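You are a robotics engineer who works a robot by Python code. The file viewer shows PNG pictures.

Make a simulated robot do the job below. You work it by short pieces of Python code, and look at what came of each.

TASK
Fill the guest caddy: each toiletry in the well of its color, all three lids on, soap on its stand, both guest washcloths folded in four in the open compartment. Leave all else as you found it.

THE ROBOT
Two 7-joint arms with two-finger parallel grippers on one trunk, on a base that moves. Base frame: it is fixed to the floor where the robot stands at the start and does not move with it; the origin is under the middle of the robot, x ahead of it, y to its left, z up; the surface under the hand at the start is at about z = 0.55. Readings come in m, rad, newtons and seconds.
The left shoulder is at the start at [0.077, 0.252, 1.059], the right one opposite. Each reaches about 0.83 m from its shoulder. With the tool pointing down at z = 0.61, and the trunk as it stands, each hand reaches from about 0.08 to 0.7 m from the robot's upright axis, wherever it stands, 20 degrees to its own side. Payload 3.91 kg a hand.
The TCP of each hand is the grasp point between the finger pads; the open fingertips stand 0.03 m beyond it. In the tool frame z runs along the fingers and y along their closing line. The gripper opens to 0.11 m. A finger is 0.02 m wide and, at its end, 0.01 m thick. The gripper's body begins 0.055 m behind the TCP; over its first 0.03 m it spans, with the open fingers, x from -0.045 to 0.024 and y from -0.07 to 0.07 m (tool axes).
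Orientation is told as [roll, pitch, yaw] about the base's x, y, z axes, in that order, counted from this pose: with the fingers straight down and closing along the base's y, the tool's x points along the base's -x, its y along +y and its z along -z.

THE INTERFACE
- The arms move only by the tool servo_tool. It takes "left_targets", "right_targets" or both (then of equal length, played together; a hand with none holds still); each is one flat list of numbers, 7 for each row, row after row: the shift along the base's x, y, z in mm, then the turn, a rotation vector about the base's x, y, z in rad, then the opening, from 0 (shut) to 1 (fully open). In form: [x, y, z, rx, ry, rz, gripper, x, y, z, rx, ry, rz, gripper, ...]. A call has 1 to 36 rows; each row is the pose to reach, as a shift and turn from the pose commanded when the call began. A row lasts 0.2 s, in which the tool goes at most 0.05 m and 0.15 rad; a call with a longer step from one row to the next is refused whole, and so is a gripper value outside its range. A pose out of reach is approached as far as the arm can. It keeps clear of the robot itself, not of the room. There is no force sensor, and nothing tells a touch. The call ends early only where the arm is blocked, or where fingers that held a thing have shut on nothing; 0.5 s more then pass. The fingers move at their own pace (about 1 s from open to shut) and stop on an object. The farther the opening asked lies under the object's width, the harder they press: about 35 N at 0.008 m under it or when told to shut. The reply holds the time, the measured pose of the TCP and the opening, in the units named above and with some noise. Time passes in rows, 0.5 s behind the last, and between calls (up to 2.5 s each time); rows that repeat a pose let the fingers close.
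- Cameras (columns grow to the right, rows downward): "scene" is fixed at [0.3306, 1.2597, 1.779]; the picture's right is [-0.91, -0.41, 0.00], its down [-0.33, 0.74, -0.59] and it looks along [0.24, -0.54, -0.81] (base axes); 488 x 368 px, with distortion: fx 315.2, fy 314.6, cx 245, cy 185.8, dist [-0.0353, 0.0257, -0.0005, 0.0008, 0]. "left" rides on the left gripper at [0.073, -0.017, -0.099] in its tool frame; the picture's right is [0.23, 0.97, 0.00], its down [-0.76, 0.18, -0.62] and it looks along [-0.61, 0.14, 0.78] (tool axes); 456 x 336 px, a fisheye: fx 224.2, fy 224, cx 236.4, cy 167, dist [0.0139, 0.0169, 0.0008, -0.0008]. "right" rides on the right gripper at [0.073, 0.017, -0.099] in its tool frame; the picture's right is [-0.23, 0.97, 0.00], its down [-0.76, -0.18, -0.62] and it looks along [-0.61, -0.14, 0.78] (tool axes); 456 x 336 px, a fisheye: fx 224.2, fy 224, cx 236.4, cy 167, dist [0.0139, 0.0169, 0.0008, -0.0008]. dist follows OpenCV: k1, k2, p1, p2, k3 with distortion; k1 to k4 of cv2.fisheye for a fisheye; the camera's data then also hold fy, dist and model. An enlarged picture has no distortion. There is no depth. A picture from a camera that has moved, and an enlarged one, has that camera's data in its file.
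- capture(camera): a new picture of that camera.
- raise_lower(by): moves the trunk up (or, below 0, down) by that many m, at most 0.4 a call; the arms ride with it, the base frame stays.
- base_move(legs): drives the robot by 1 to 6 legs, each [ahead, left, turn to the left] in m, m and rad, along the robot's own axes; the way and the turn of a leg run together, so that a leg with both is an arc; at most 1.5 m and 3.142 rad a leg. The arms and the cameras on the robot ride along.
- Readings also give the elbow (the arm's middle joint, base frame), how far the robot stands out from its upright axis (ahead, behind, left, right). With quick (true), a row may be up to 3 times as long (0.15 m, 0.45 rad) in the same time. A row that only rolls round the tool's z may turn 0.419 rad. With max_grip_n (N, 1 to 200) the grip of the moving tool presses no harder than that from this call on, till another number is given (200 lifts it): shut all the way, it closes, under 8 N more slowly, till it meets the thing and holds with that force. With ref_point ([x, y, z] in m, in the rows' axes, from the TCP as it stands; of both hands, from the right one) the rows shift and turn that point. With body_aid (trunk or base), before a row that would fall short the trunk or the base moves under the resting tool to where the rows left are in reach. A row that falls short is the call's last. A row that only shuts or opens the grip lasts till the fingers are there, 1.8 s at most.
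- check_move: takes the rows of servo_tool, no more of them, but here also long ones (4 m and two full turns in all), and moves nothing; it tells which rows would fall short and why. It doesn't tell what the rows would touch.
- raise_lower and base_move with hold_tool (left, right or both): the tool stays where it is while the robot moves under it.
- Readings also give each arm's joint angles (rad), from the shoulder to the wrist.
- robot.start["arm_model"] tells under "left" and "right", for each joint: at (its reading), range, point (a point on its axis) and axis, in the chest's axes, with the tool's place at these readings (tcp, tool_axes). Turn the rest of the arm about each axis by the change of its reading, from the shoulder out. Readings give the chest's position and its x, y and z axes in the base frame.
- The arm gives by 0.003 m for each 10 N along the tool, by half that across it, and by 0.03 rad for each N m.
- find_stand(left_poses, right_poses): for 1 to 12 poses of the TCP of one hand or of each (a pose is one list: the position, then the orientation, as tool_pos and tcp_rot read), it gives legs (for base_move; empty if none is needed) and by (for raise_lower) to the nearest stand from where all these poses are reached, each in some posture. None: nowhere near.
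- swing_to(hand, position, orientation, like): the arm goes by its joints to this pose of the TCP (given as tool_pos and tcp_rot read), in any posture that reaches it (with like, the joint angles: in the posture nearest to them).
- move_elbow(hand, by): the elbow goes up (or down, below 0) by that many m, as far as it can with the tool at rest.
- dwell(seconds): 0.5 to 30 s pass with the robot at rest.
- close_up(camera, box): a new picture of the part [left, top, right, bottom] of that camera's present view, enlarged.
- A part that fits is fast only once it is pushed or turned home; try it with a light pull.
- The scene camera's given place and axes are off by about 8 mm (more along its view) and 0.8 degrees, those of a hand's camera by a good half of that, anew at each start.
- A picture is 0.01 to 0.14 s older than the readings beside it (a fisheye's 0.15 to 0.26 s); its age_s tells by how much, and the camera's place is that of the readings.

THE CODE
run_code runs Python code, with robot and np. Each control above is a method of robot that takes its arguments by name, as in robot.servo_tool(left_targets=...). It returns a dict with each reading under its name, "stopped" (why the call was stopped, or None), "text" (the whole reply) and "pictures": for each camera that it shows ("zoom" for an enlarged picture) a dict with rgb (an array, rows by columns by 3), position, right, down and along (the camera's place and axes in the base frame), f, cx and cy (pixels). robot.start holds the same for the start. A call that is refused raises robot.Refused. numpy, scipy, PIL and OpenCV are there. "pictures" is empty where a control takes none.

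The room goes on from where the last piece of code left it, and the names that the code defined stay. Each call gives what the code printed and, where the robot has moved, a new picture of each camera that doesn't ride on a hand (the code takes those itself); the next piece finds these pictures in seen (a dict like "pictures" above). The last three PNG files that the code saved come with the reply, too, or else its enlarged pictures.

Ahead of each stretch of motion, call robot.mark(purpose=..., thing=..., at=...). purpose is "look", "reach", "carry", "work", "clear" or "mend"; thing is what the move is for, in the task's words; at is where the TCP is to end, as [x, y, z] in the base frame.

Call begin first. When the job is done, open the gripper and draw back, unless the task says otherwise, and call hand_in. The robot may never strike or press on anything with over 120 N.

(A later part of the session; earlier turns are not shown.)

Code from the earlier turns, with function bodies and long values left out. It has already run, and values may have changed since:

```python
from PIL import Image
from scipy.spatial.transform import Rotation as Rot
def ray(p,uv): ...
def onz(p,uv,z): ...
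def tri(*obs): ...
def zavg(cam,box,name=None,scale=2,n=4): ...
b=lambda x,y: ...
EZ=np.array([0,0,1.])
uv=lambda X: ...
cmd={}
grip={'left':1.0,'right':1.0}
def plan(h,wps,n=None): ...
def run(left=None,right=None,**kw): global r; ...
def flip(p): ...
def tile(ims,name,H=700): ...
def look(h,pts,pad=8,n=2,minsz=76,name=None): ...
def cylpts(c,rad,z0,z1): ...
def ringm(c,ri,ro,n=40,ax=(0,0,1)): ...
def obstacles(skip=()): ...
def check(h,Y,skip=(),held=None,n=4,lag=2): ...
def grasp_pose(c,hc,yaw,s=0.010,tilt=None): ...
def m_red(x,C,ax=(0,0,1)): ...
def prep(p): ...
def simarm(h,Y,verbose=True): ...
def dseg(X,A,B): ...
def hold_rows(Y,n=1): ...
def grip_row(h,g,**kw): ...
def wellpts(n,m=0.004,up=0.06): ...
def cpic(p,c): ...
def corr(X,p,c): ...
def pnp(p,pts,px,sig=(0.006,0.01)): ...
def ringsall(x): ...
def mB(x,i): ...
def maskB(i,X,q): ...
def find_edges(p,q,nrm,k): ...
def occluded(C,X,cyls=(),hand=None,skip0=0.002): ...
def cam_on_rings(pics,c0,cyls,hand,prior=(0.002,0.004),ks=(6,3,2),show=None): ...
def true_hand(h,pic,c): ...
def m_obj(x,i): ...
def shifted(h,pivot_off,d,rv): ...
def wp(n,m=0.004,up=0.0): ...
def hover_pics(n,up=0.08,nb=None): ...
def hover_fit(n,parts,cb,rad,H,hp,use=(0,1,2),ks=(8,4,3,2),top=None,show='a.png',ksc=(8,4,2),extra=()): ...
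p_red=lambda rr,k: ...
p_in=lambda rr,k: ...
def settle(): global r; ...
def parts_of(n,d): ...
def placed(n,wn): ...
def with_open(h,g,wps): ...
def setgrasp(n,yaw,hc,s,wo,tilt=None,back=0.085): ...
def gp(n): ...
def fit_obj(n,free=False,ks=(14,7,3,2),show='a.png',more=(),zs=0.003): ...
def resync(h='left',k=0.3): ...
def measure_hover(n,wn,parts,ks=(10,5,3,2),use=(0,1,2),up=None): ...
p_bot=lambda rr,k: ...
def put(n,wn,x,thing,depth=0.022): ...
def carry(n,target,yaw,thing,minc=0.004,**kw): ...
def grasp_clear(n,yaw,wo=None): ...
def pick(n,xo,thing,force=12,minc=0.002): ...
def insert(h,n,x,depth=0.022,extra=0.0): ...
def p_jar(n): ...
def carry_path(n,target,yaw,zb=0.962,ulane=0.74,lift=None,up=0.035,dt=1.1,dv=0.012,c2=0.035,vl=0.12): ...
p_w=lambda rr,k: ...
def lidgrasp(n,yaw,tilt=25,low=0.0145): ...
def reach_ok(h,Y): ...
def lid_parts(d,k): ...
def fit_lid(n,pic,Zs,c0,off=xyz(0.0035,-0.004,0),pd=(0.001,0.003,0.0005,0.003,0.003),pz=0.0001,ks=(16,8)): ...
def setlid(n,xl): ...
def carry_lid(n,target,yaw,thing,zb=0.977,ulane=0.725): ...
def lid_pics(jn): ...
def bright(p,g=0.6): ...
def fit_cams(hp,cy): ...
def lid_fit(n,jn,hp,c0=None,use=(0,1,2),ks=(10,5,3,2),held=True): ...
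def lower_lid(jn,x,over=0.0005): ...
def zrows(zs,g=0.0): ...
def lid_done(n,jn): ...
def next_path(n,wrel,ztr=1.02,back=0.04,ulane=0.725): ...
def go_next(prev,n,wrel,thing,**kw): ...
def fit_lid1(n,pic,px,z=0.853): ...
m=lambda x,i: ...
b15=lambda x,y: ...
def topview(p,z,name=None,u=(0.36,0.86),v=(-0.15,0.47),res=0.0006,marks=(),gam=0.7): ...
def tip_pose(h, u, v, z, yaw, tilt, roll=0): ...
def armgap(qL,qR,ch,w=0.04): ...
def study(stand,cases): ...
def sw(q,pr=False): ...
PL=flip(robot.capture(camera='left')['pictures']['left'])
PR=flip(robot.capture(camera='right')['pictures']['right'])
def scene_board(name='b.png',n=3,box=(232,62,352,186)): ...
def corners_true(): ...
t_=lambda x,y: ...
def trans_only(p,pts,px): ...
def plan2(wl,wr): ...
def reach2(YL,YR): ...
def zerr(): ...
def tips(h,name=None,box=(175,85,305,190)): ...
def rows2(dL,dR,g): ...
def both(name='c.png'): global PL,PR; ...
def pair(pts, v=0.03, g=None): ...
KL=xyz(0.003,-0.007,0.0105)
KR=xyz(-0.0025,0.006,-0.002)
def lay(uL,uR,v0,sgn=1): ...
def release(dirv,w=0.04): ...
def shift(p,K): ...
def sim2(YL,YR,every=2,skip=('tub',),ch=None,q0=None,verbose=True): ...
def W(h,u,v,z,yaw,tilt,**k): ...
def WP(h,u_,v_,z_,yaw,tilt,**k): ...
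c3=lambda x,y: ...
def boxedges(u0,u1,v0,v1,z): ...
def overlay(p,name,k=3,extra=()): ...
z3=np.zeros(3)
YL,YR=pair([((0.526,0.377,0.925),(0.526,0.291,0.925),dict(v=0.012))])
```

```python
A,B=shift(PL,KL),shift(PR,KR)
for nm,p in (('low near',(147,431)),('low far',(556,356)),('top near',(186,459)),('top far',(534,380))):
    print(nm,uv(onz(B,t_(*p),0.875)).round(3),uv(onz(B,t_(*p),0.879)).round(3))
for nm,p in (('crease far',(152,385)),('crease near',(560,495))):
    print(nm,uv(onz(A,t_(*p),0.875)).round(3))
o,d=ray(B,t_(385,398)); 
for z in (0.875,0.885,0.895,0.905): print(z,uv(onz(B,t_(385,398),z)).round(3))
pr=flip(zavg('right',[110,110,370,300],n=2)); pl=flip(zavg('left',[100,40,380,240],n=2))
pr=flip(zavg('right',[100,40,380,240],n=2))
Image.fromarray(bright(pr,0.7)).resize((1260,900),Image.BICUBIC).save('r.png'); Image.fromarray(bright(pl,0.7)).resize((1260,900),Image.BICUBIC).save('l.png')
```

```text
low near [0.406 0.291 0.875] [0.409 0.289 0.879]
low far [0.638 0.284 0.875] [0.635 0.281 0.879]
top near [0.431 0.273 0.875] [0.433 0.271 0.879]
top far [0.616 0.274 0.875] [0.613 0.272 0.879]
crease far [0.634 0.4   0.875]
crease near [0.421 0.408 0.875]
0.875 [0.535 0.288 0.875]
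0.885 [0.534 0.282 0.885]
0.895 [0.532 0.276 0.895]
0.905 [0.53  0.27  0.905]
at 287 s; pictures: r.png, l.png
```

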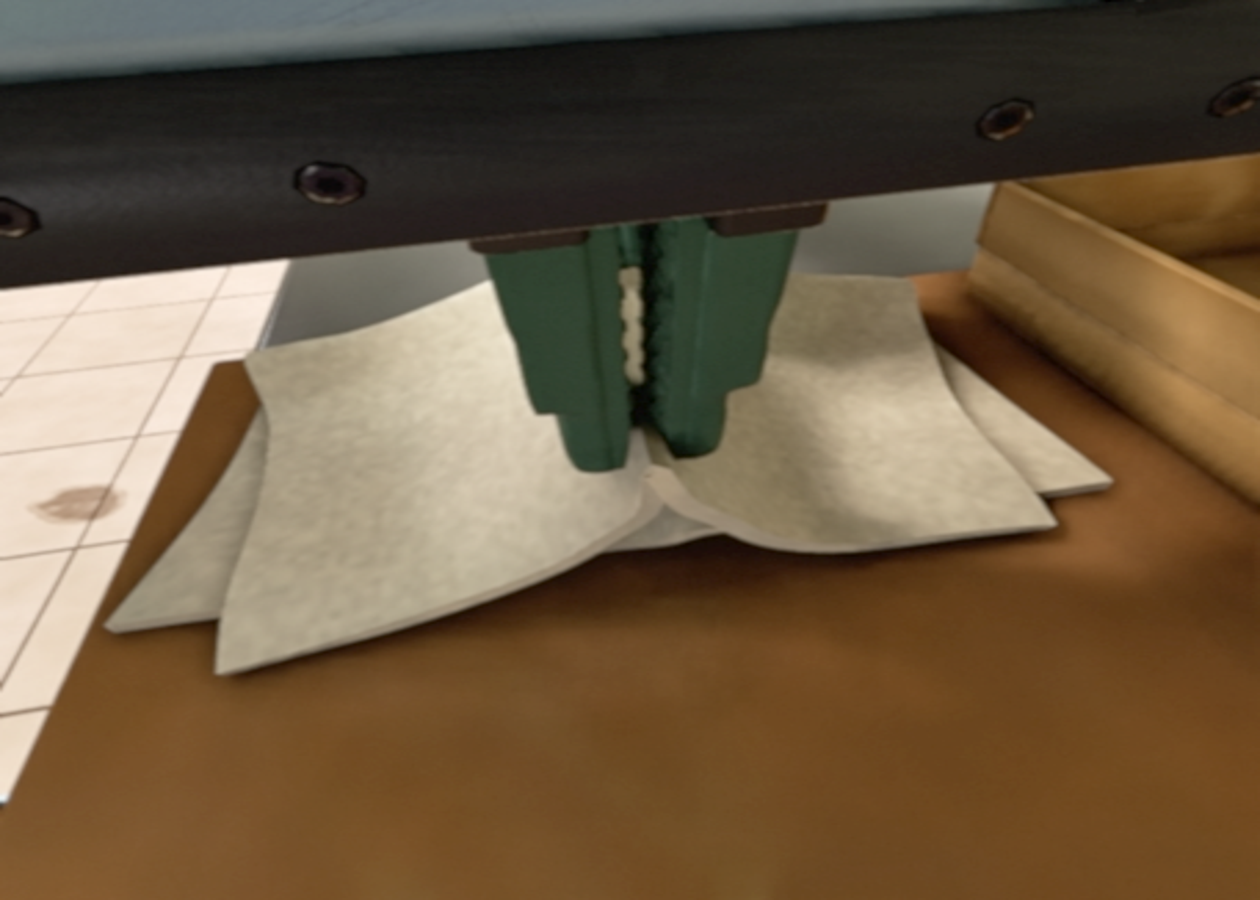

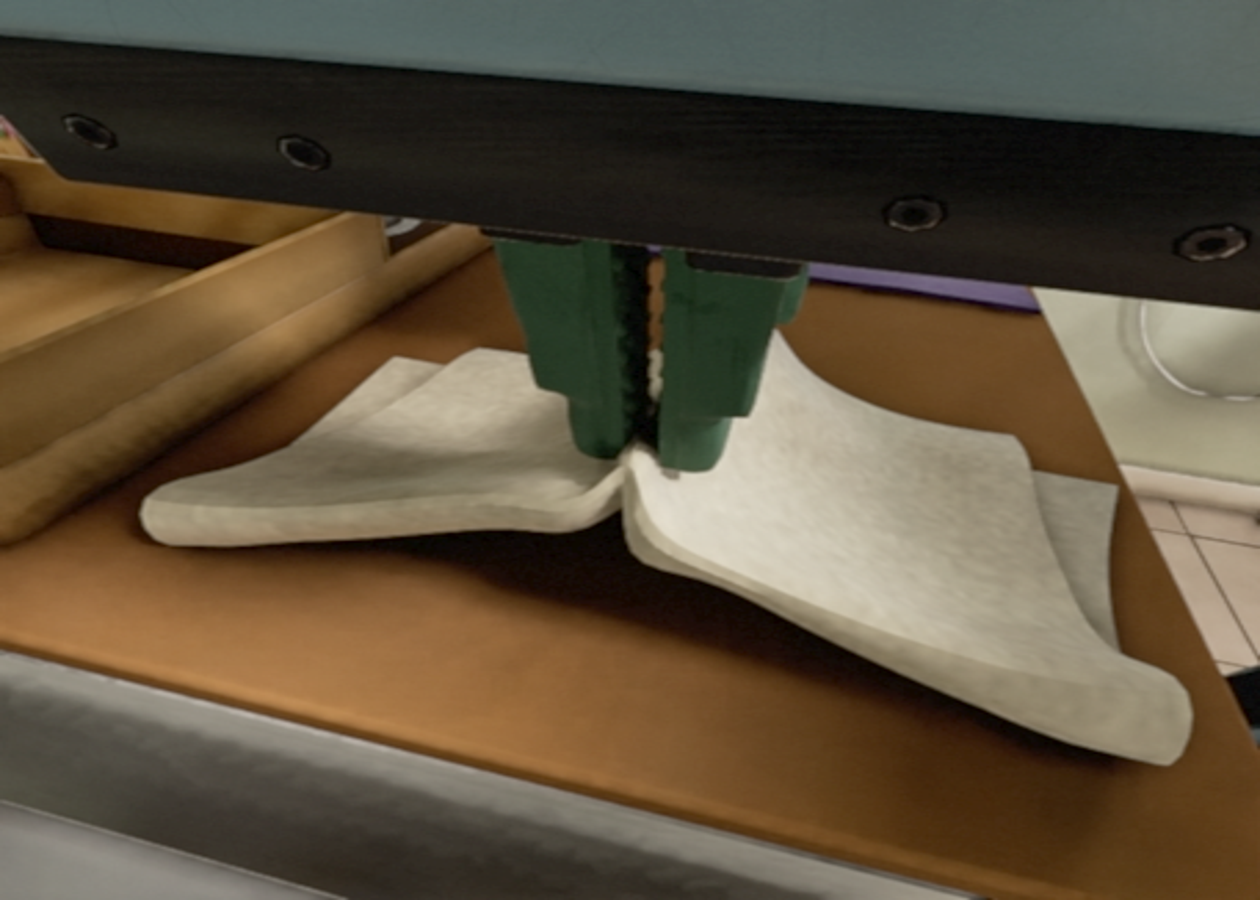

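```python
robot.mark(purpose='mend',thing='cream guest washcloth (grip anew to catch both layers)',at=[float(x) for x in cmd['right'][0]])
G70=0.07/0.11
dL=[z3,z3,z3,EZ*0.004,EZ*0.012,EZ*0.021,EZ*0.029,EZ*0.034,EZ*0.035]
dR=[-EZ*0.005,-EZ*0.011,-EZ*0.013]+[-EZ*0.013]*6
YL=np.array([np.r_[cmd['left'][0]+d,0,0,0,0] for d in dL]); YR=np.array([np.r_[cmd['right'][0]+d,0,0,0,k] for d,k in zip(dR,[0,0.15,0.35,0.55]+[G70]*5)])
sim2(YL,YR,3)
run(left=YL,right=YR)
def near(name='c.png'):
    global pl,pr
    pl=flip(zavg('left',[90,40,390,260],n=1)); pr=flip(zavg('right',[90,40,390,260],n=1)); tile([bright(pl,0.7),bright(pr,0.7)],name)
near(); PS=scene_board('b.png')
```

```text
2 [0.529 0.379 0.967] [0.524 0.291 0.941] gap 0.032 e 0.000 0.000 [ 1.2  0.7 -1.1  1.9  1.3 -1.5 -0.5] [ 1.6  0.2 -1.6  1.6  1.4 -1.3 -0.2]
5 [0.529 0.379 0.988] [0.524 0.291 0.941] gap 0.031 e 0.000 0.000 [ 1.2  0.7 -1.   2.   1.3 -1.5 -0.4] [ 1.6  0.2 -1.6  1.6  1.4 -1.3 -0.2]
8 [0.529 0.379 1.002] [0.524 0.291 0.941] gap 0.033 e 0.000 0.000 [ 1.2  0.7 -1.   2.   1.4 -1.6 -0.4] [ 1.6  0.2 -1.6  1.6  1.4 -1.3 -0.2]
min gap 0.031 L [('comp', 0.097), ('washer', 0.116), ('cab', 0.171), ('deck', 0.178)] R [('comp', 0.085), ('deck', 0.101), ('wlid', 0.114), ('wjar', 0.117)]
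left rows 9 t 289.2 tcp [0.5297 0.3795 1.002 ] err mm [ 0.7  0.2 -0.1] rot [0.002 0.    0.003] w 0.0046 elbow [0.38 0.7  1.11] q [ 1.21  0.72 -1.02  1.96  1.35 -1.57 -0.42]
right rows 9 t 289.2 tcp [0.5234 0.2905 0.941 ] err mm [-0.1 -0.3 -0.4] rot [-0.001 -0.     0.001] w 0.0704 elbow [ 0.43 -0.04  1.17] q [ 1.58  0.18 -1.65  1.56  1.41 -1.26 -0.23]
at 289 s; pictures: scene, c.png, b.png
```

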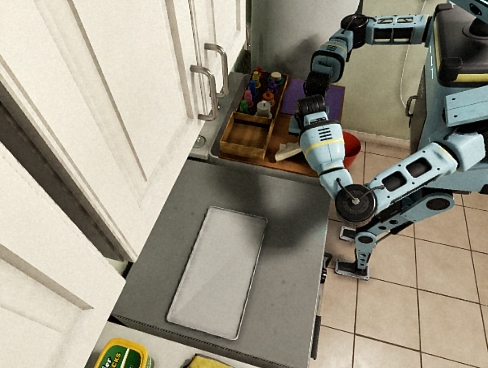

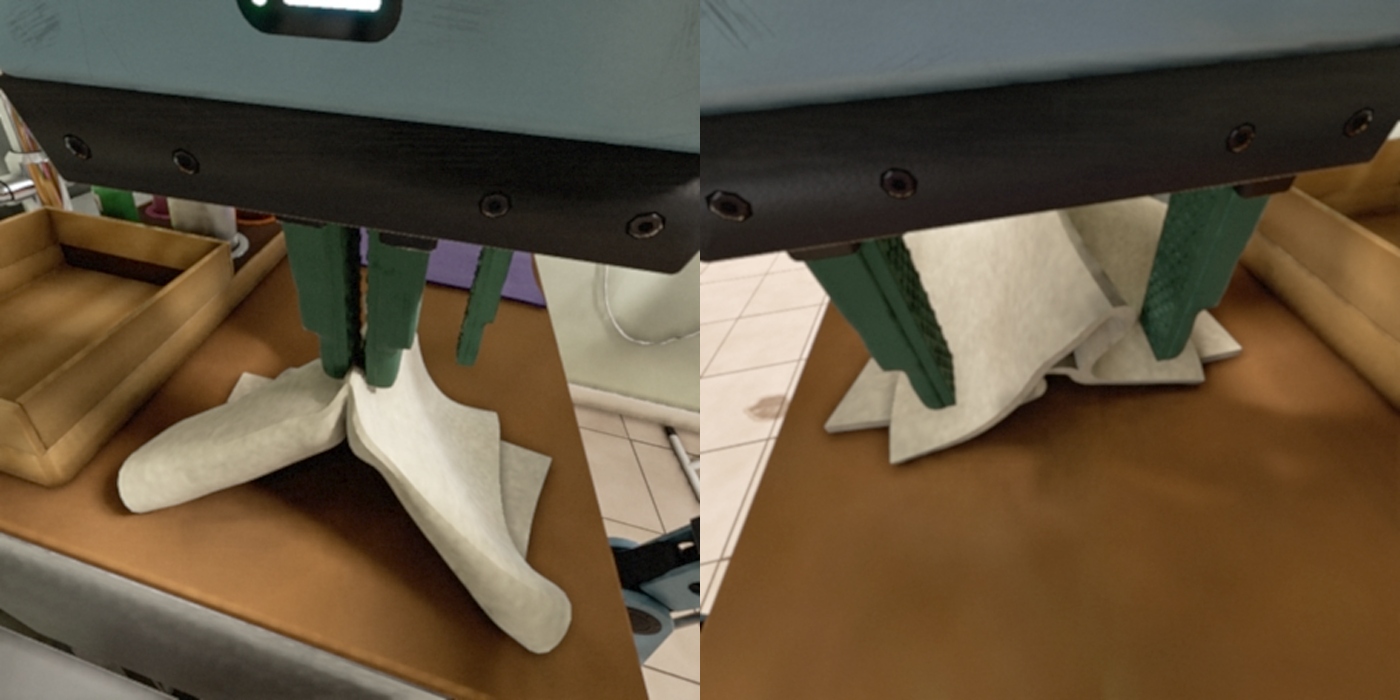

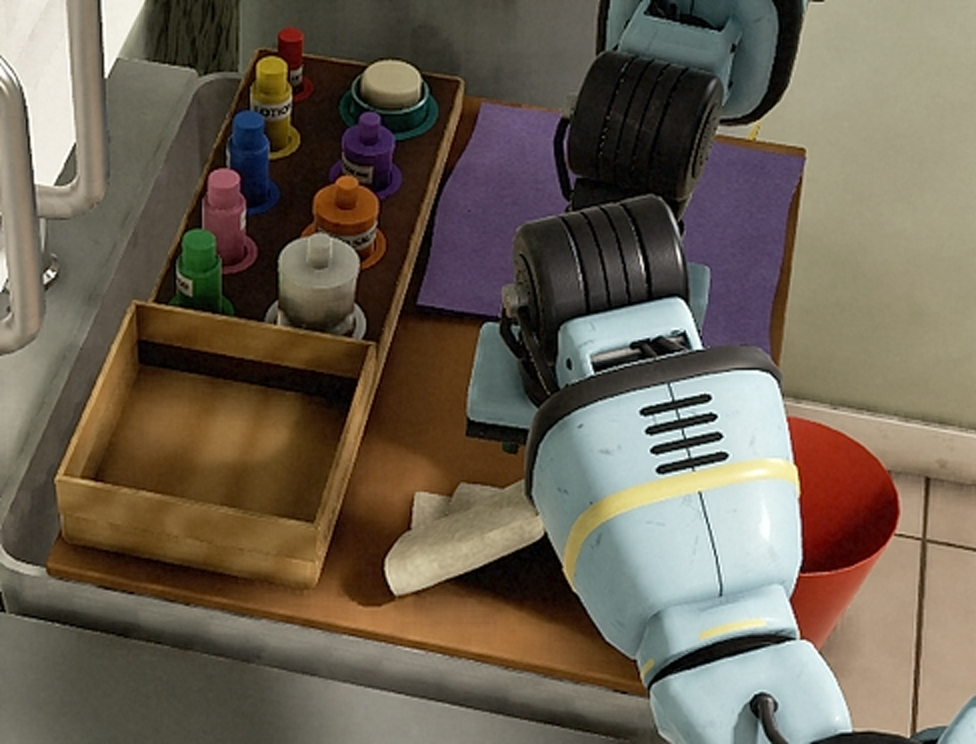

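```python
pz=flip(zavg('right',[160,90,310,200],n=3)); Image.fromarray(bright(pz,0.7)).resize((1350,990),Image.BICUBIC).save('r.png'); print(pz['rgb'].shape)
pz2=flip(zavg('left',[130,70,280,180],n=3)); Image.fromarray(bright(pz2,0.7)).resize((1350,990),Image.BICUBIC).save('l.png')
both()
```

```text
(456, 456, 3)
at 289 s; pictures: r.png, l.png, c.png
```

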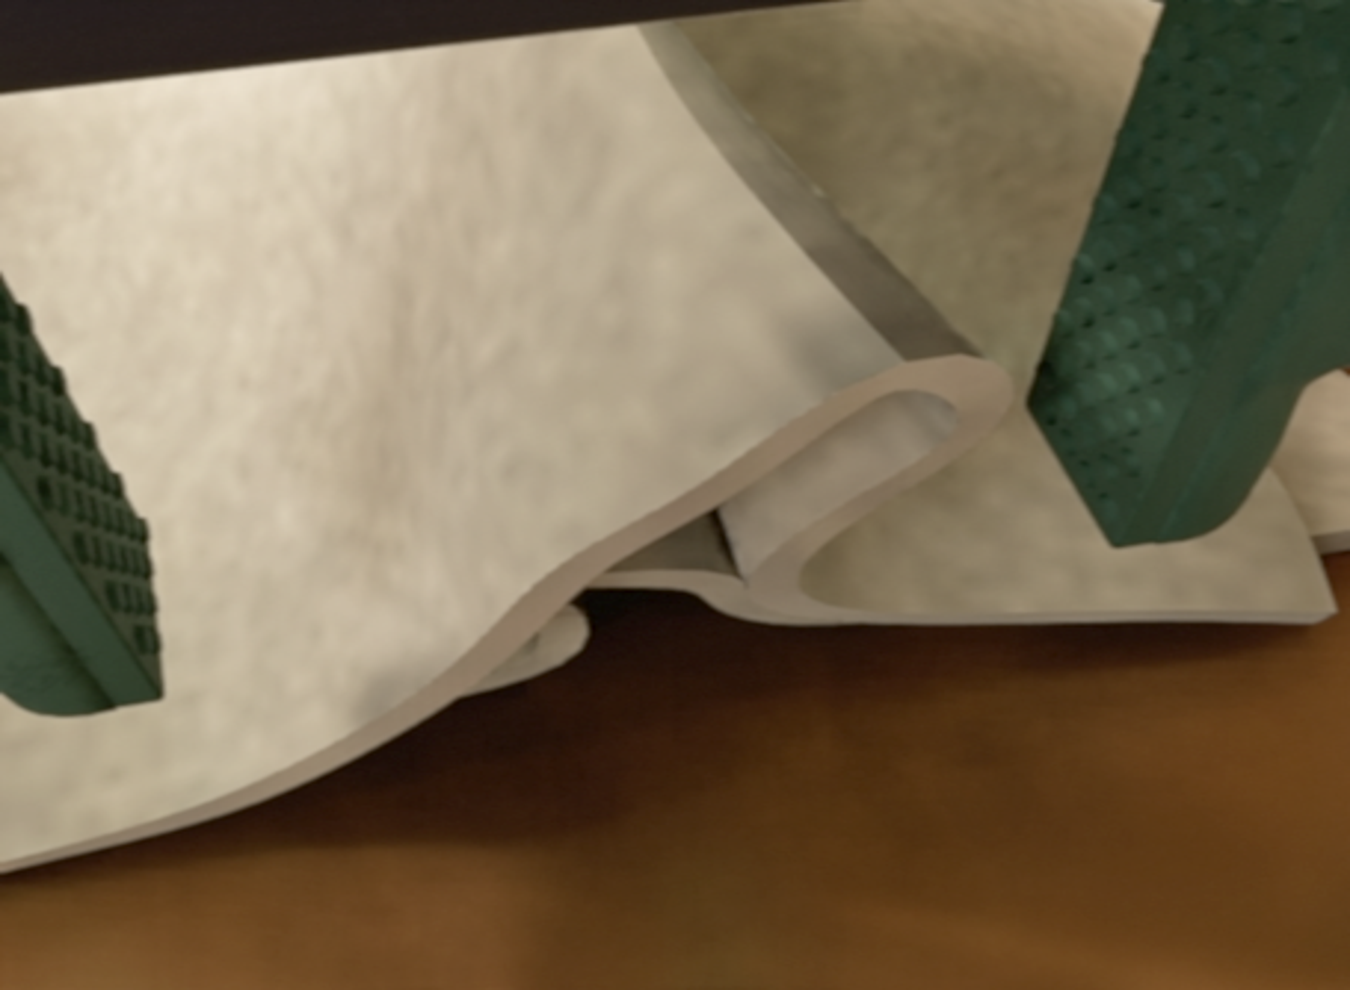

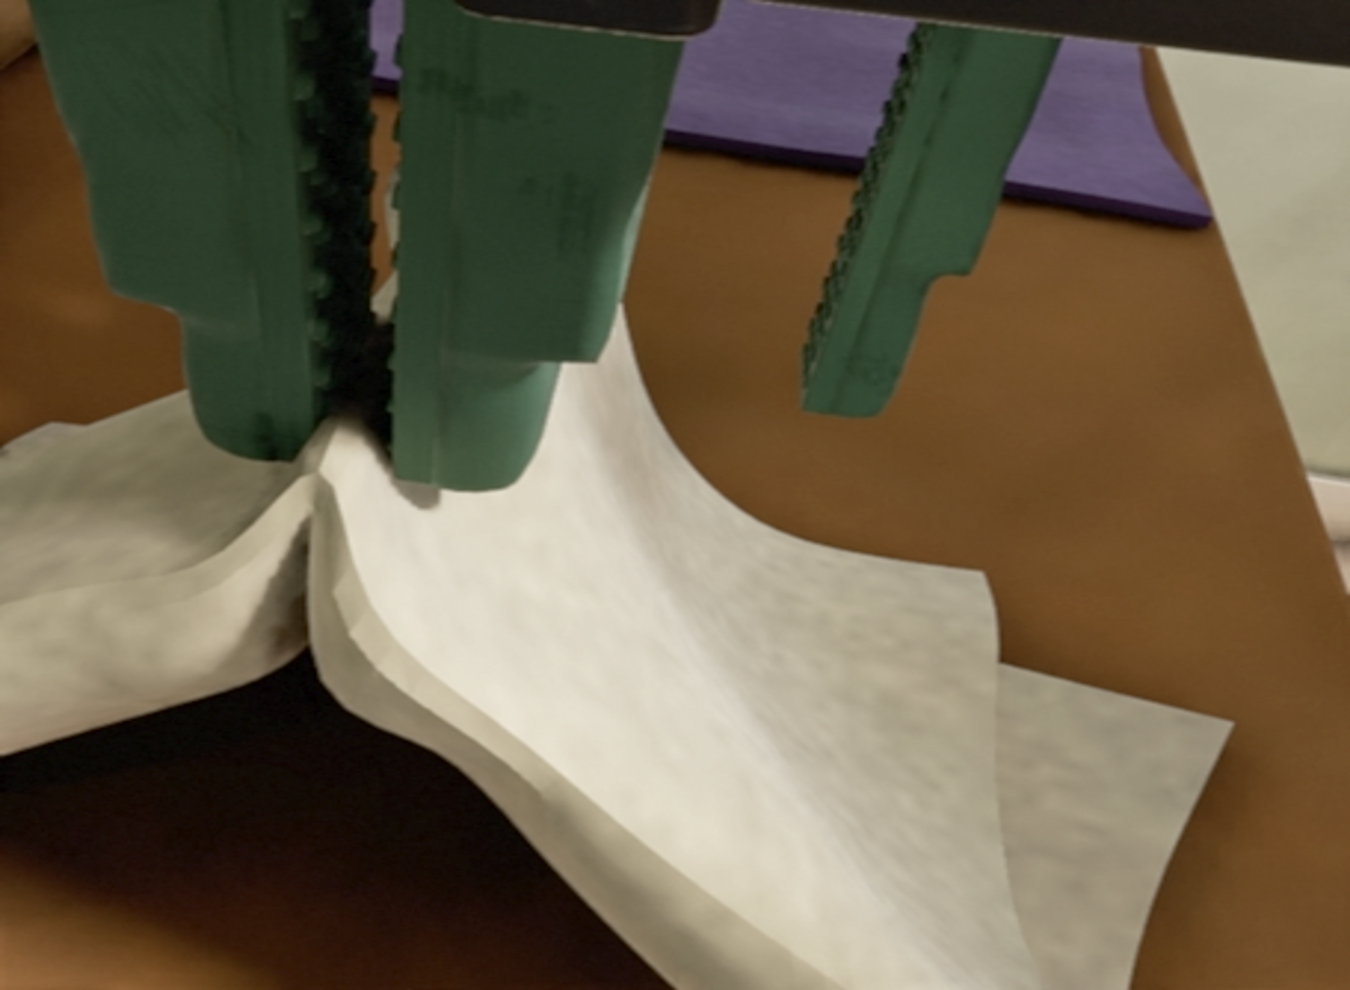

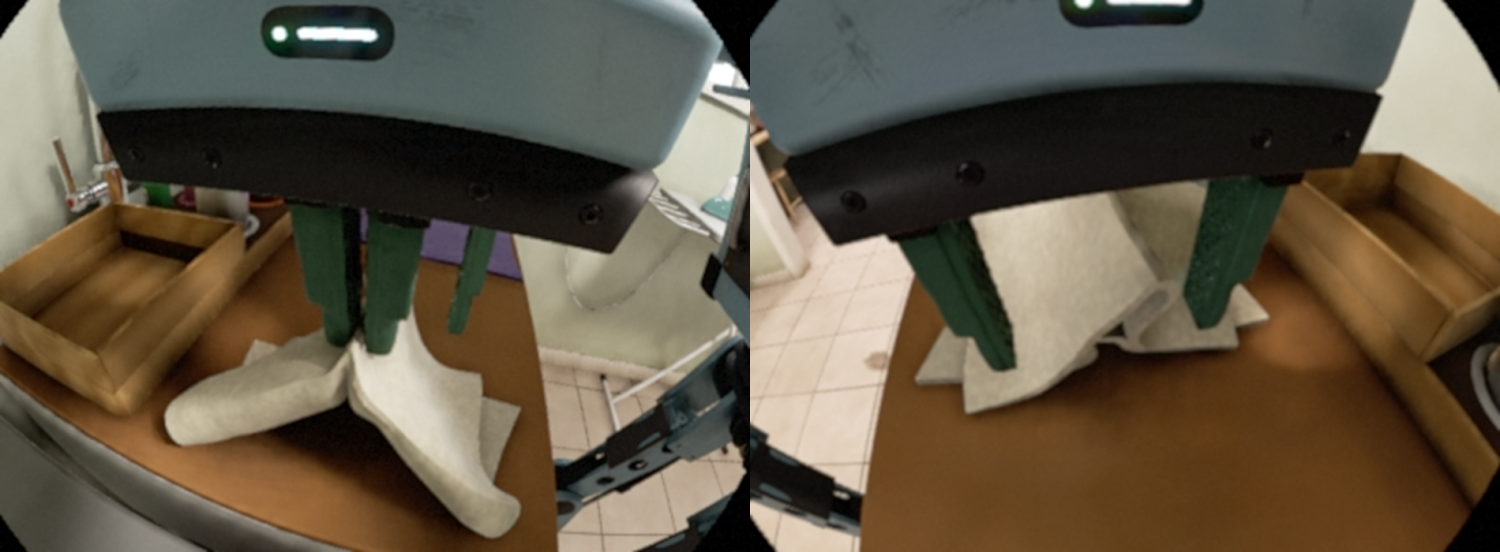

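```python
A,B=shift(PL,KL),shift(PR,KR)
for nm,p,z in (('low near',(167,381),0.875),('low far',(518,317),0.875),('top near',(216,410),0.876),('top far',(488,347),0.876)):
    print(nm,uv(onz(B,t_(*p),z)).round(3))
for nm,p,q in (('low near',(521,406),(167,381)),('top near',(481,374),(216,410)),('low far',(256,340),(518,317))):
    X,e=tri((A,t_(*p)),(B,t_(*q))); print('tri',nm,uv(X).round(3),e)
Z=shift(pz,KR); zp=lambda x,y:((x+0.5)*456/1350-0.5,(y+0.5)*456/990-0.5)
for nm,p in (('top apex',(985,375)),('top valley',(775,580)),('low top',(640,580)),('low neck near',(585,625)),('low neck far',(780,620)),('top flank',(560,580)),('top flank2',(400,725))):
    print(nm,[uv(onz(Z,zp(*p),z)).round(3).tolist() for z in (0.875,0.89,0.905,0.92)])
for nm,p in (('crease far',(185,443)),('crease near',(495,535))):
    print(nm,uv(onz(A,t_(*p),0.873)).round(3))
X,e=tri((A,t_(185,443)),(PS,b(397,595))); print('crease far',uv(X),e)
```

```text
low near [0.423 0.312 0.875]
low far [0.621 0.308 0.875]
top near [0.453 0.289 0.876]
top far [0.593 0.293 0.876]
tri low near [0.418 0.32  0.866] [0.0001, 0.0001]
tri top near [0.448 0.296 0.867] [0.0008, 0.0008]
tri low far [0.619 0.31  0.871] [0.0037, 0.0037]
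top apex [[0.577, 0.35, 0.875], [0.57, 0.335, 0.89], [0.563, 0.319, 0.905], [0.557, 0.303, 0.92]]
top valley [[0.541, 0.315, 0.875], [0.538, 0.303, 0.89], [0.535, 0.29, 0.905], [0.531, 0.278, 0.92]]
low top [[0.528, 0.319, 0.875], [0.526, 0.306, 0.89], [0.524, 0.293, 0.905], [0.522, 0.281, 0.92]]
low neck near [[0.521, 0.312, 0.875], [0.52, 0.3, 0.89], [0.518, 0.288, 0.905], [0.517, 0.276, 0.92]]
low neck far [[0.54, 0.308, 0.875], [0.537, 0.296, 0.89], [0.534, 0.285, 0.905], [0.53, 0.273, 0.92]]
top flank [[0.52, 0.321, 0.875], [0.519, 0.308, 0.89], [0.517, 0.295, 0.905], [0.516, 0.282, 0.92]]
top flank2 [[0.501, 0.301, 0.875], [0.501, 0.29, 0.89], [0.502, 0.279, 0.905], [0.503, 0.268, 0.92]]
crease far [0.618 0.409 0.873]
crease near [0.44  0.418 0.873]
crease far [0.6121 0.4135 0.8842] [0.0001, 0.0001]
at 289 s; pictures: none, as the robot has not moved
```

```python
def hold(h,n): return np.array([np.r_[cmd[h][0],0,0,0,grip[h]]]*n)
def goR(wr,do=True,**kw):
    YR=plan('right',wr); sim2(hold('left',len(YR)),YR,3)
    if do: run(right=YR,**kw)
    return YR
g_=lambda w:w/0.11
wr=[WP('right',0.531,0.291,0.910,90,14,g=g_(0.10),v=0.012,c=0.004),WP('right',0.531,0.308,0.886,90,20,v=0.012,c=0.003),WP('right',0.527,0.313,0.885,90,20,g=g_(0.056),v=0.008)]
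YR=goR(wr,False); reach_ok('right',YR)
```

```text
2 [0.529 0.379 1.002] [0.529 0.295 0.93 ] gap 0.040 e 0.000 0.000 [ 1.2  0.7 -1.   2.   1.4 -1.6 -0.4] [ 1.5  0.2 -1.6  1.6  1.4 -1.2 -0.3]
5 [0.529 0.379 1.002] [0.527 0.306 0.915] gap 0.032 e 0.000 0.000 [ 1.2  0.7 -1.   2.   1.4 -1.6 -0.4] [ 1.5  0.2 -1.6  1.5  1.4 -1.1 -0.3]
7 [0.529 0.379 1.002] [0.525 0.309 0.915] gap 0.029 e 0.000 0.000 [ 1.2  0.7 -1.   2.   1.4 -1.6 -0.4] [ 1.5  0.2 -1.6  1.5  1.4 -1.1 -0.3]
min gap 0.029 L [('comp', 0.126), ('washer', 0.144), ('cab', 0.171), ('deck', 0.188)] R [('comp', 0.067), ('deck', 0.084), ('wlid', 0.107), ('wjar', 0.11)]
at 289 s; pictures: scene
```

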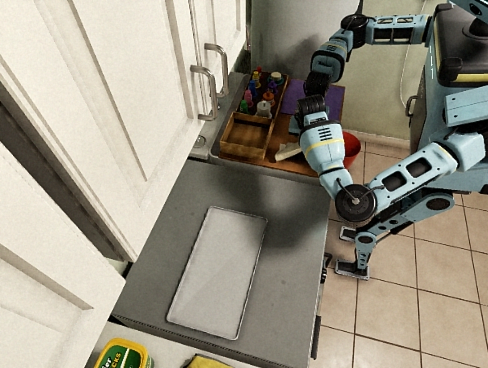

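```python
robot.mark(purpose='mend',thing='cream guest washcloth (bring the top layer back into line)',at=[float(x) for x in wr[-1]['p']])
YR=np.vstack([np.r_[cmd['right'][0],0,0,0,g_(0.10)],plan('right',wr)]); YR[1:3,6]=g_(0.10); YR[3:5,6]=g_(0.10)
print(YR[:,6].round(2),[uv(y[:3]).round(3).tolist() for y in YR])
run(right=YR); near()
def zr(name='r.png',box=[150,70,320,210]):
    global pz
    pz=flip(zavg('right',box,n=2)); Image.fromarray(bright(pz,0.7)).resize((1000,1000),Image.BICUBIC).save(name)
zr()
```

```text
[0.91 0.91 0.91 0.91 0.91 0.86 0.73 0.6  0.51] [[0.524, 0.291, 0.941], [0.526, 0.29, 0.941], [0.528, 0.291, 0.937], [0.529, 0.295, 0.93], [0.528, 0.3, 0.923], [0.528, 0.304, 0.916], [0.527, 0.306, 0.915], [0.525, 0.308, 0.915], [0.525, 0.309, 0.915]]
right rows 9 t 291.9 tcp [0.5244 0.3087 0.9149] err mm [-0.1 -0.1  0.3] rot [ 0.    -0.002  0.001] w 0.0658 elbow [ 0.42 -0.04  1.14] q [ 1.48  0.19 -1.62  1.54  1.36 -1.12 -0.28]
at 292 s; pictures: scene, c.png, r.png
```

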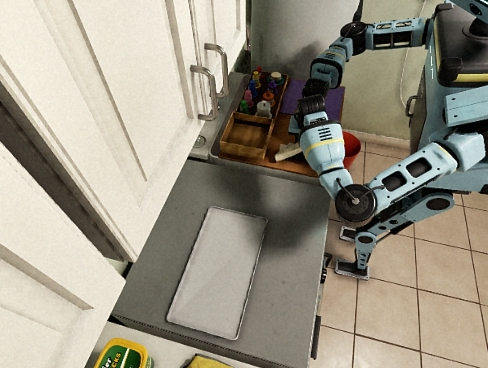

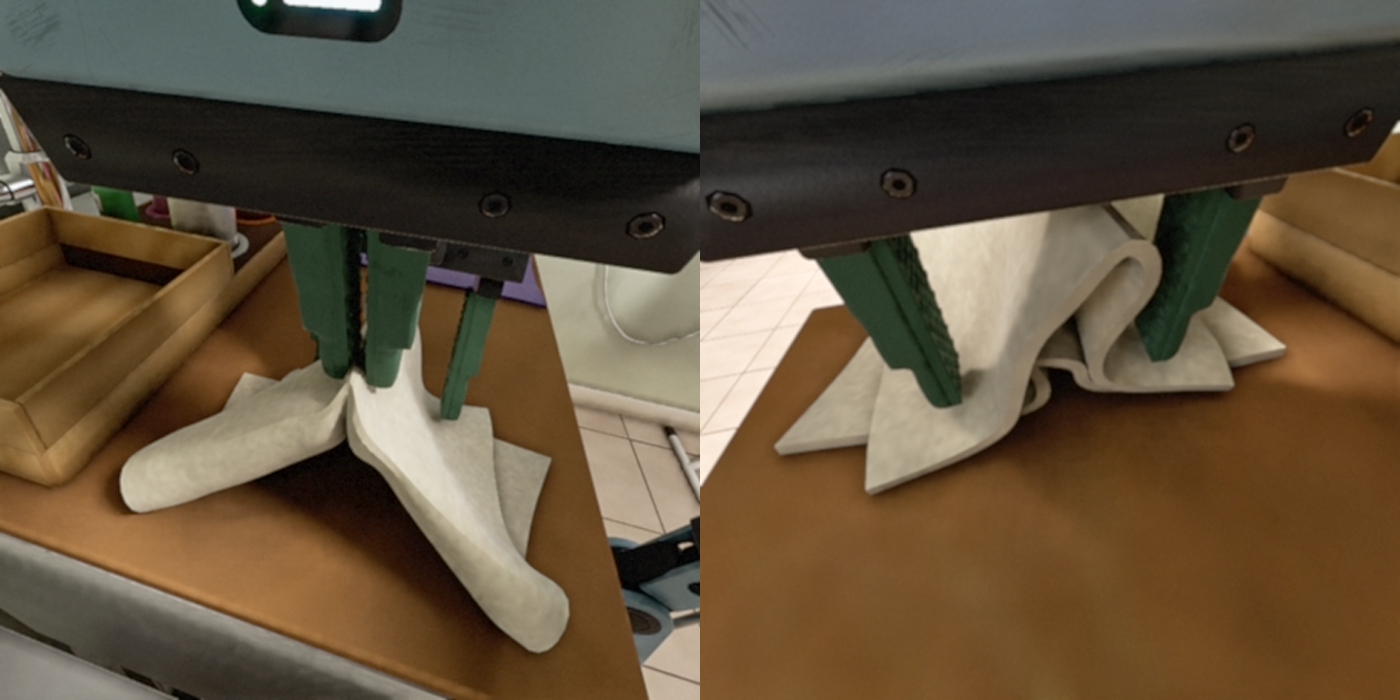

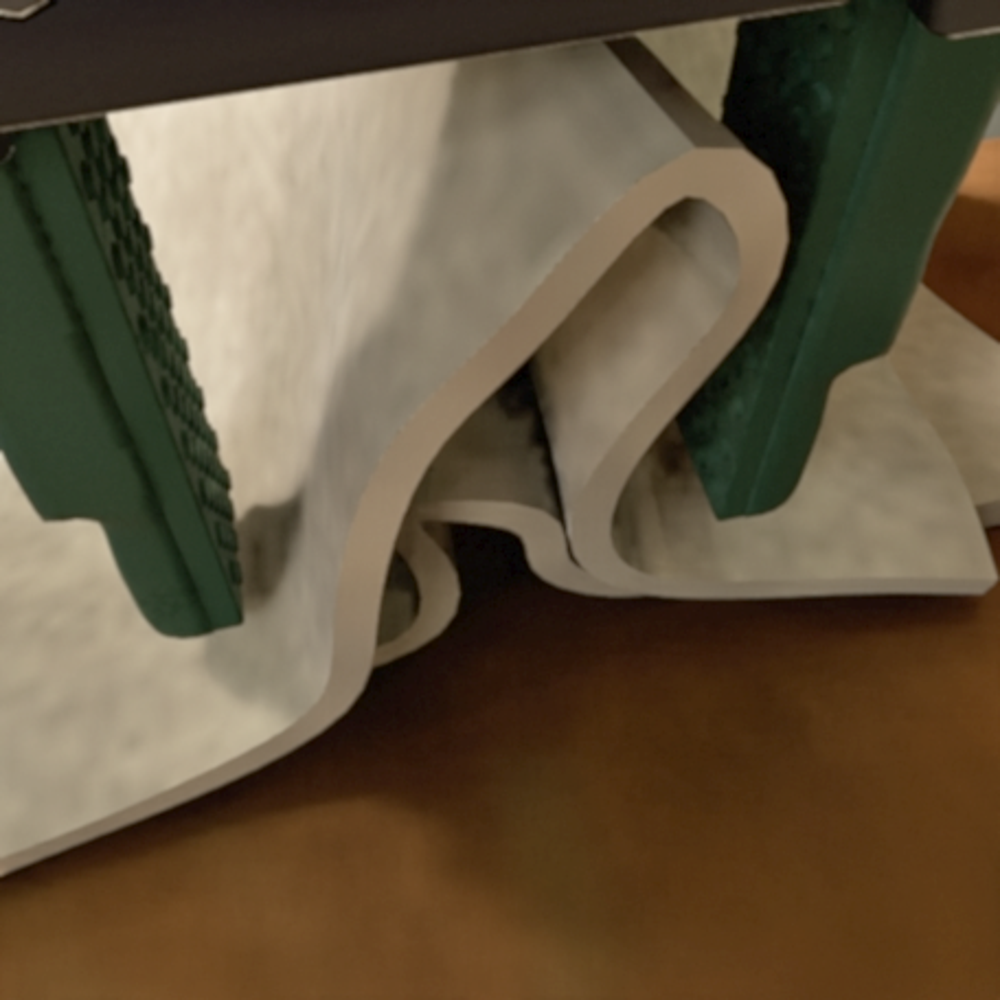

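```python
def RW(h,u_,v_,z_,yaw,tilt,w):
    p,R=tip_pose(h,u_,v_,z_,yaw,tilt); return np.r_[p,Rot.from_matrix(R@cmd[h][1].T).as_rotvec(),w/0.11]
YR=np.array([RW('right',0.525,0.315,0.881,90,20,0.063),RW('right',0.525,0.316,0.876,90,20,0.063),RW('right',0.525,0.316,0.873,90,20,0.063),RW('right',0.525,0.316,0.873,90,20,0.063)])
run(right=YR); print(zerr()); near(); zr()
```

```text
right rows 4 t 293.2 tcp [0.5228 0.3113 0.905 ] err mm [ 0.3 -0.5  2.4] rot [ 0.001 -0.004  0.   ] w 0.0633 elbow [ 0.42 -0.04  1.13] q [ 1.47  0.18 -1.63  1.52  1.35 -1.1  -0.28]
{'left': -0.1, 'right': 2.4}
at 293 s; pictures: scene, c.png, r.png
```

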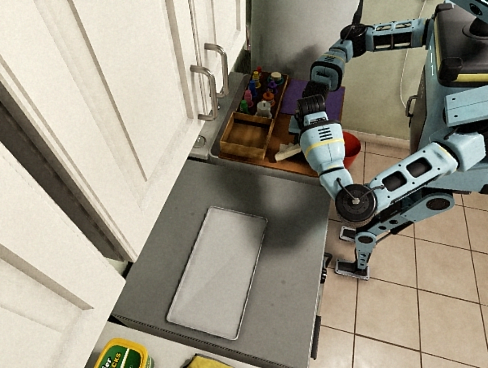

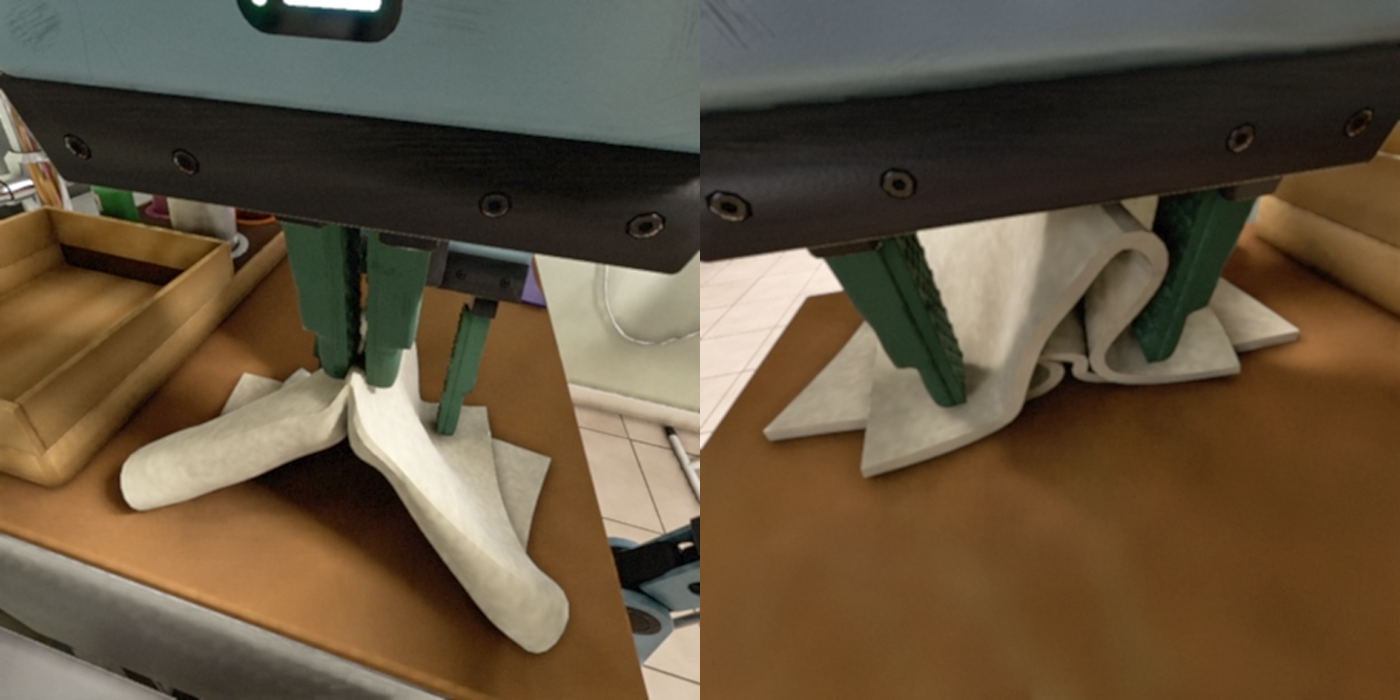

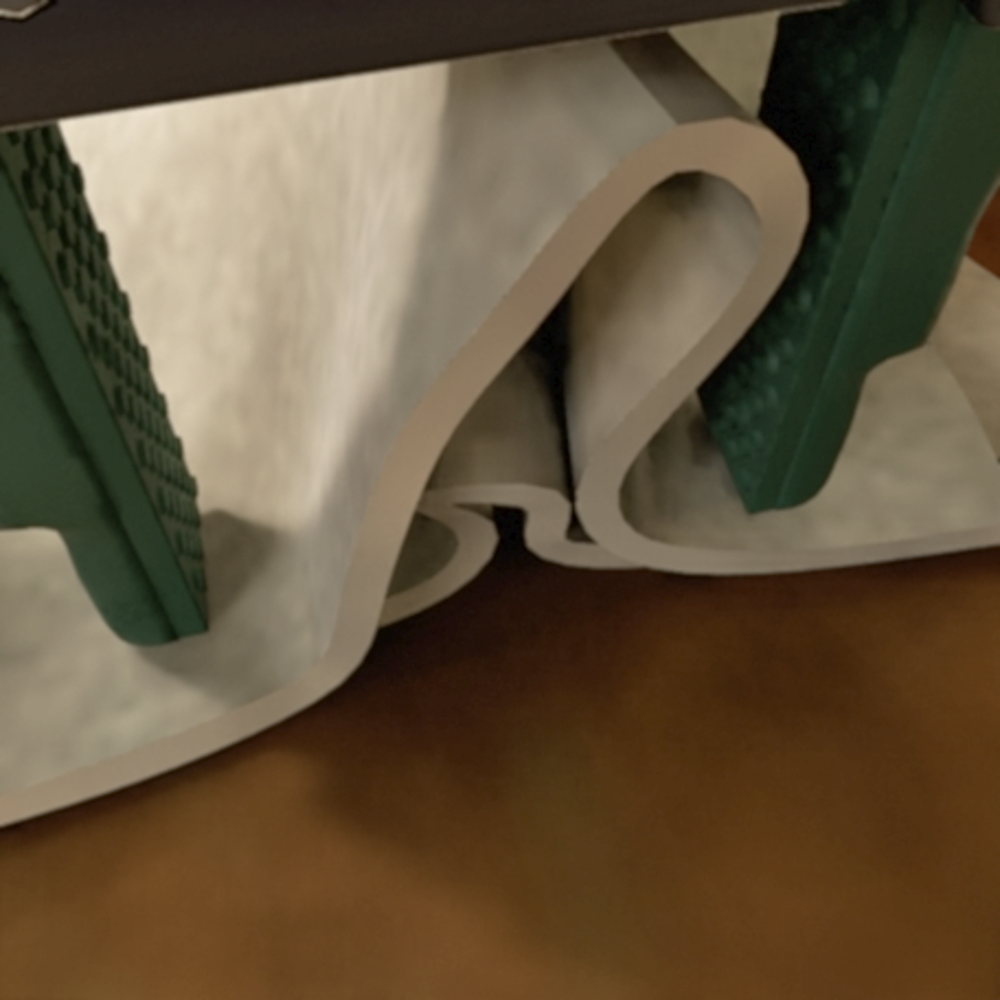

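```python
YR=np.array([RW('right',0.525,0.316+0.001*i,0.8735,90,20,w) for i,w in enumerate((0.075,0.087,0.099,0.11,0.11))])
run(right=YR); print(zerr()); near(); zr(); both('t.png')
```

```text
right rows 5 t 295.0 tcp [0.5229 0.3149 0.9049] err mm [ 0.4 -0.8  1.8] rot [ 0.002  0.    -0.002] w 0.1097 elbow [ 0.42 -0.04  1.14] q [ 1.48  0.17 -1.65  1.51  1.36 -1.09 -0.28]
{'left': -0.3, 'right': 1.8}
at 295 s; pictures: scene, c.png, r.png, t.png
```

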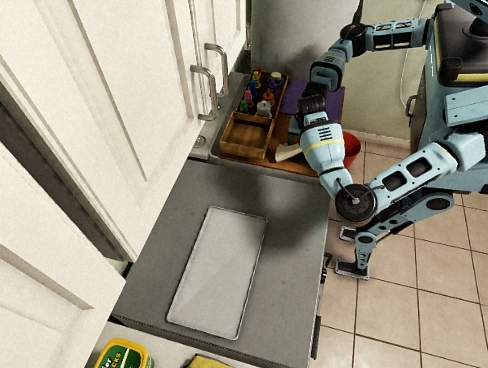

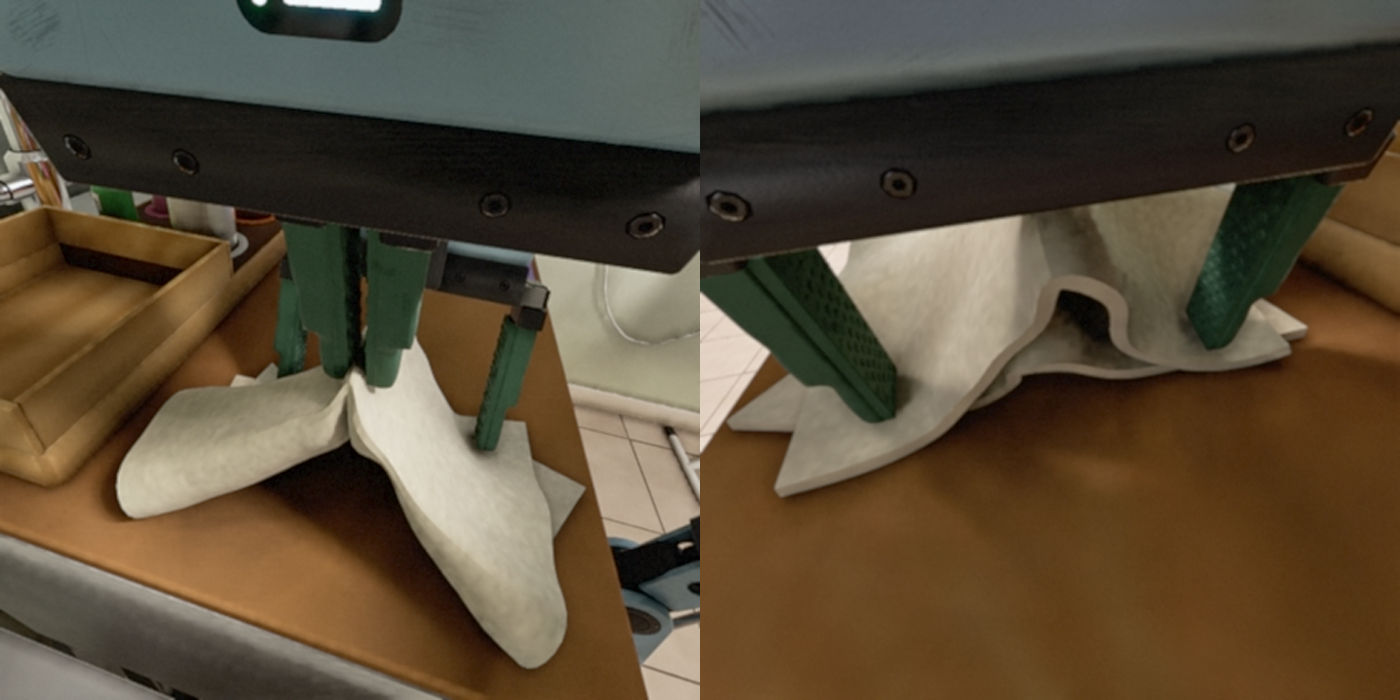

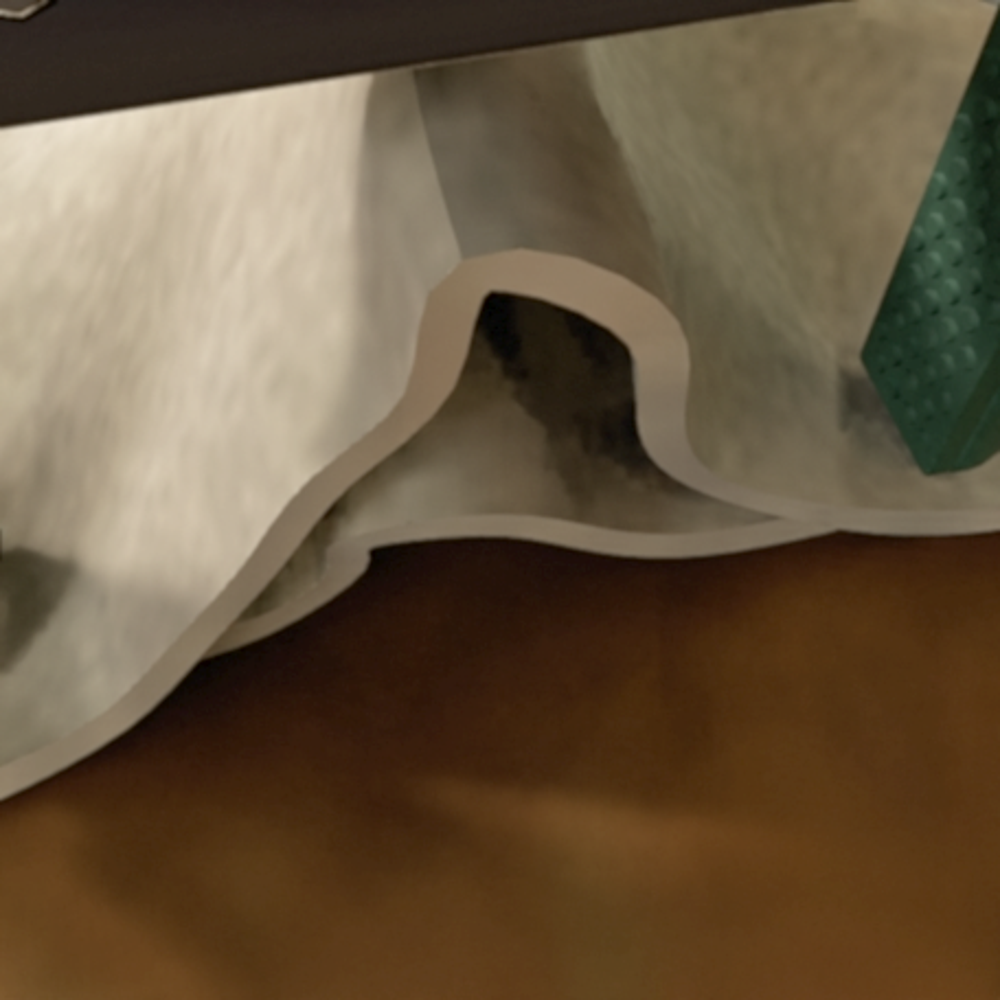

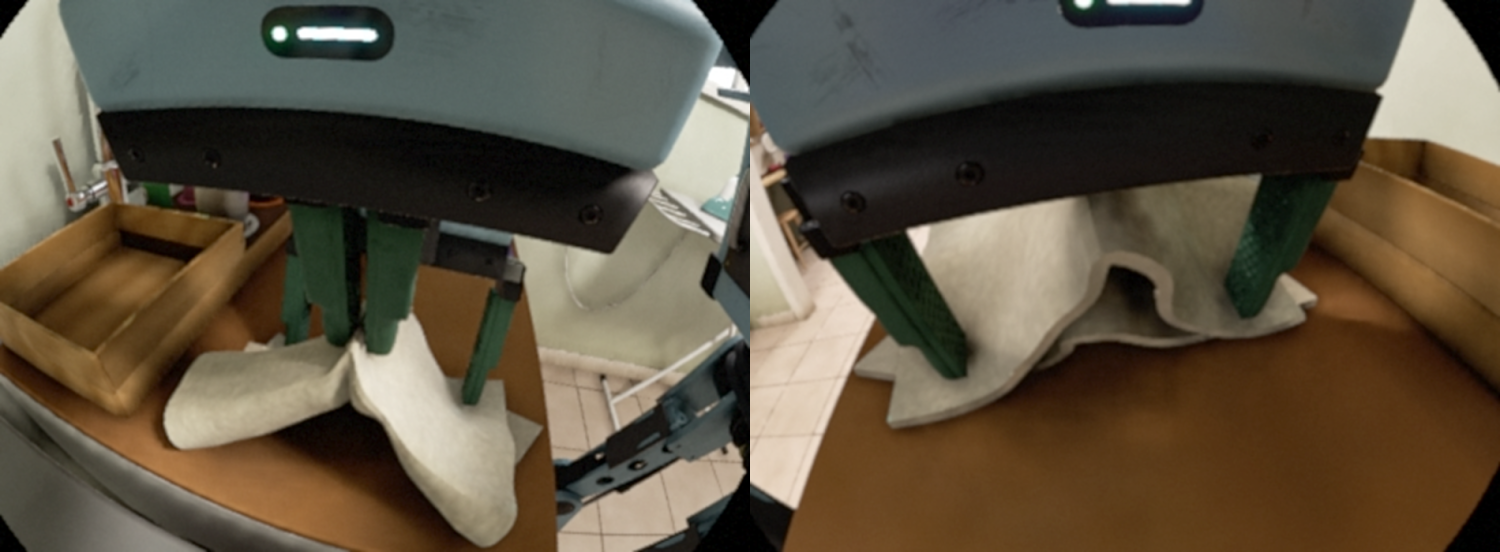

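```python
A,B=shift(PL,KL),shift(PR,KR)
for nm,p,z in (('low near',(105,372),0.872),('low far',(567,300),0.872),('top near',(140,425),0.873),('top far',(556,318),0.873),('top edge n',(240,408),0.873),('top edge f',(490,337),0.873),('low edge f',(420,346),0.872),('low edge n',(295,366),0.872),('low edge n2',(143,378),0.872)):
    print(nm,uv(onz(B,t_(*p),z)).round(3))
print('left cam',[uv(onz(A,t_(*p),0.874)).round(3) for p in ((543,429),(506,381),(250,342))])
b2=topview(B,0.873,u=(0.38,0.66),v=(0.25,0.40),res=0.0003); Image.fromarray(b2).save('t.png')
```

```text
low near [0.404 0.327 0.872]
low far [0.626 0.314 0.872]
top near [0.433 0.292 0.873]
top far [0.611 0.303 0.873]
top edge n [0.474 0.295 0.873]
top edge f [0.576 0.303 0.873]
low edge f [0.547 0.309 0.872]
low edge n [0.496 0.312 0.872]
low edge n2 [0.428 0.32  0.872]
left cam [array([0.407, 0.343, 0.874]), array([0.431, 0.305, 0.874]), array([0.616, 0.318, 0.874])]
at 295 s; pictures: t.png
```

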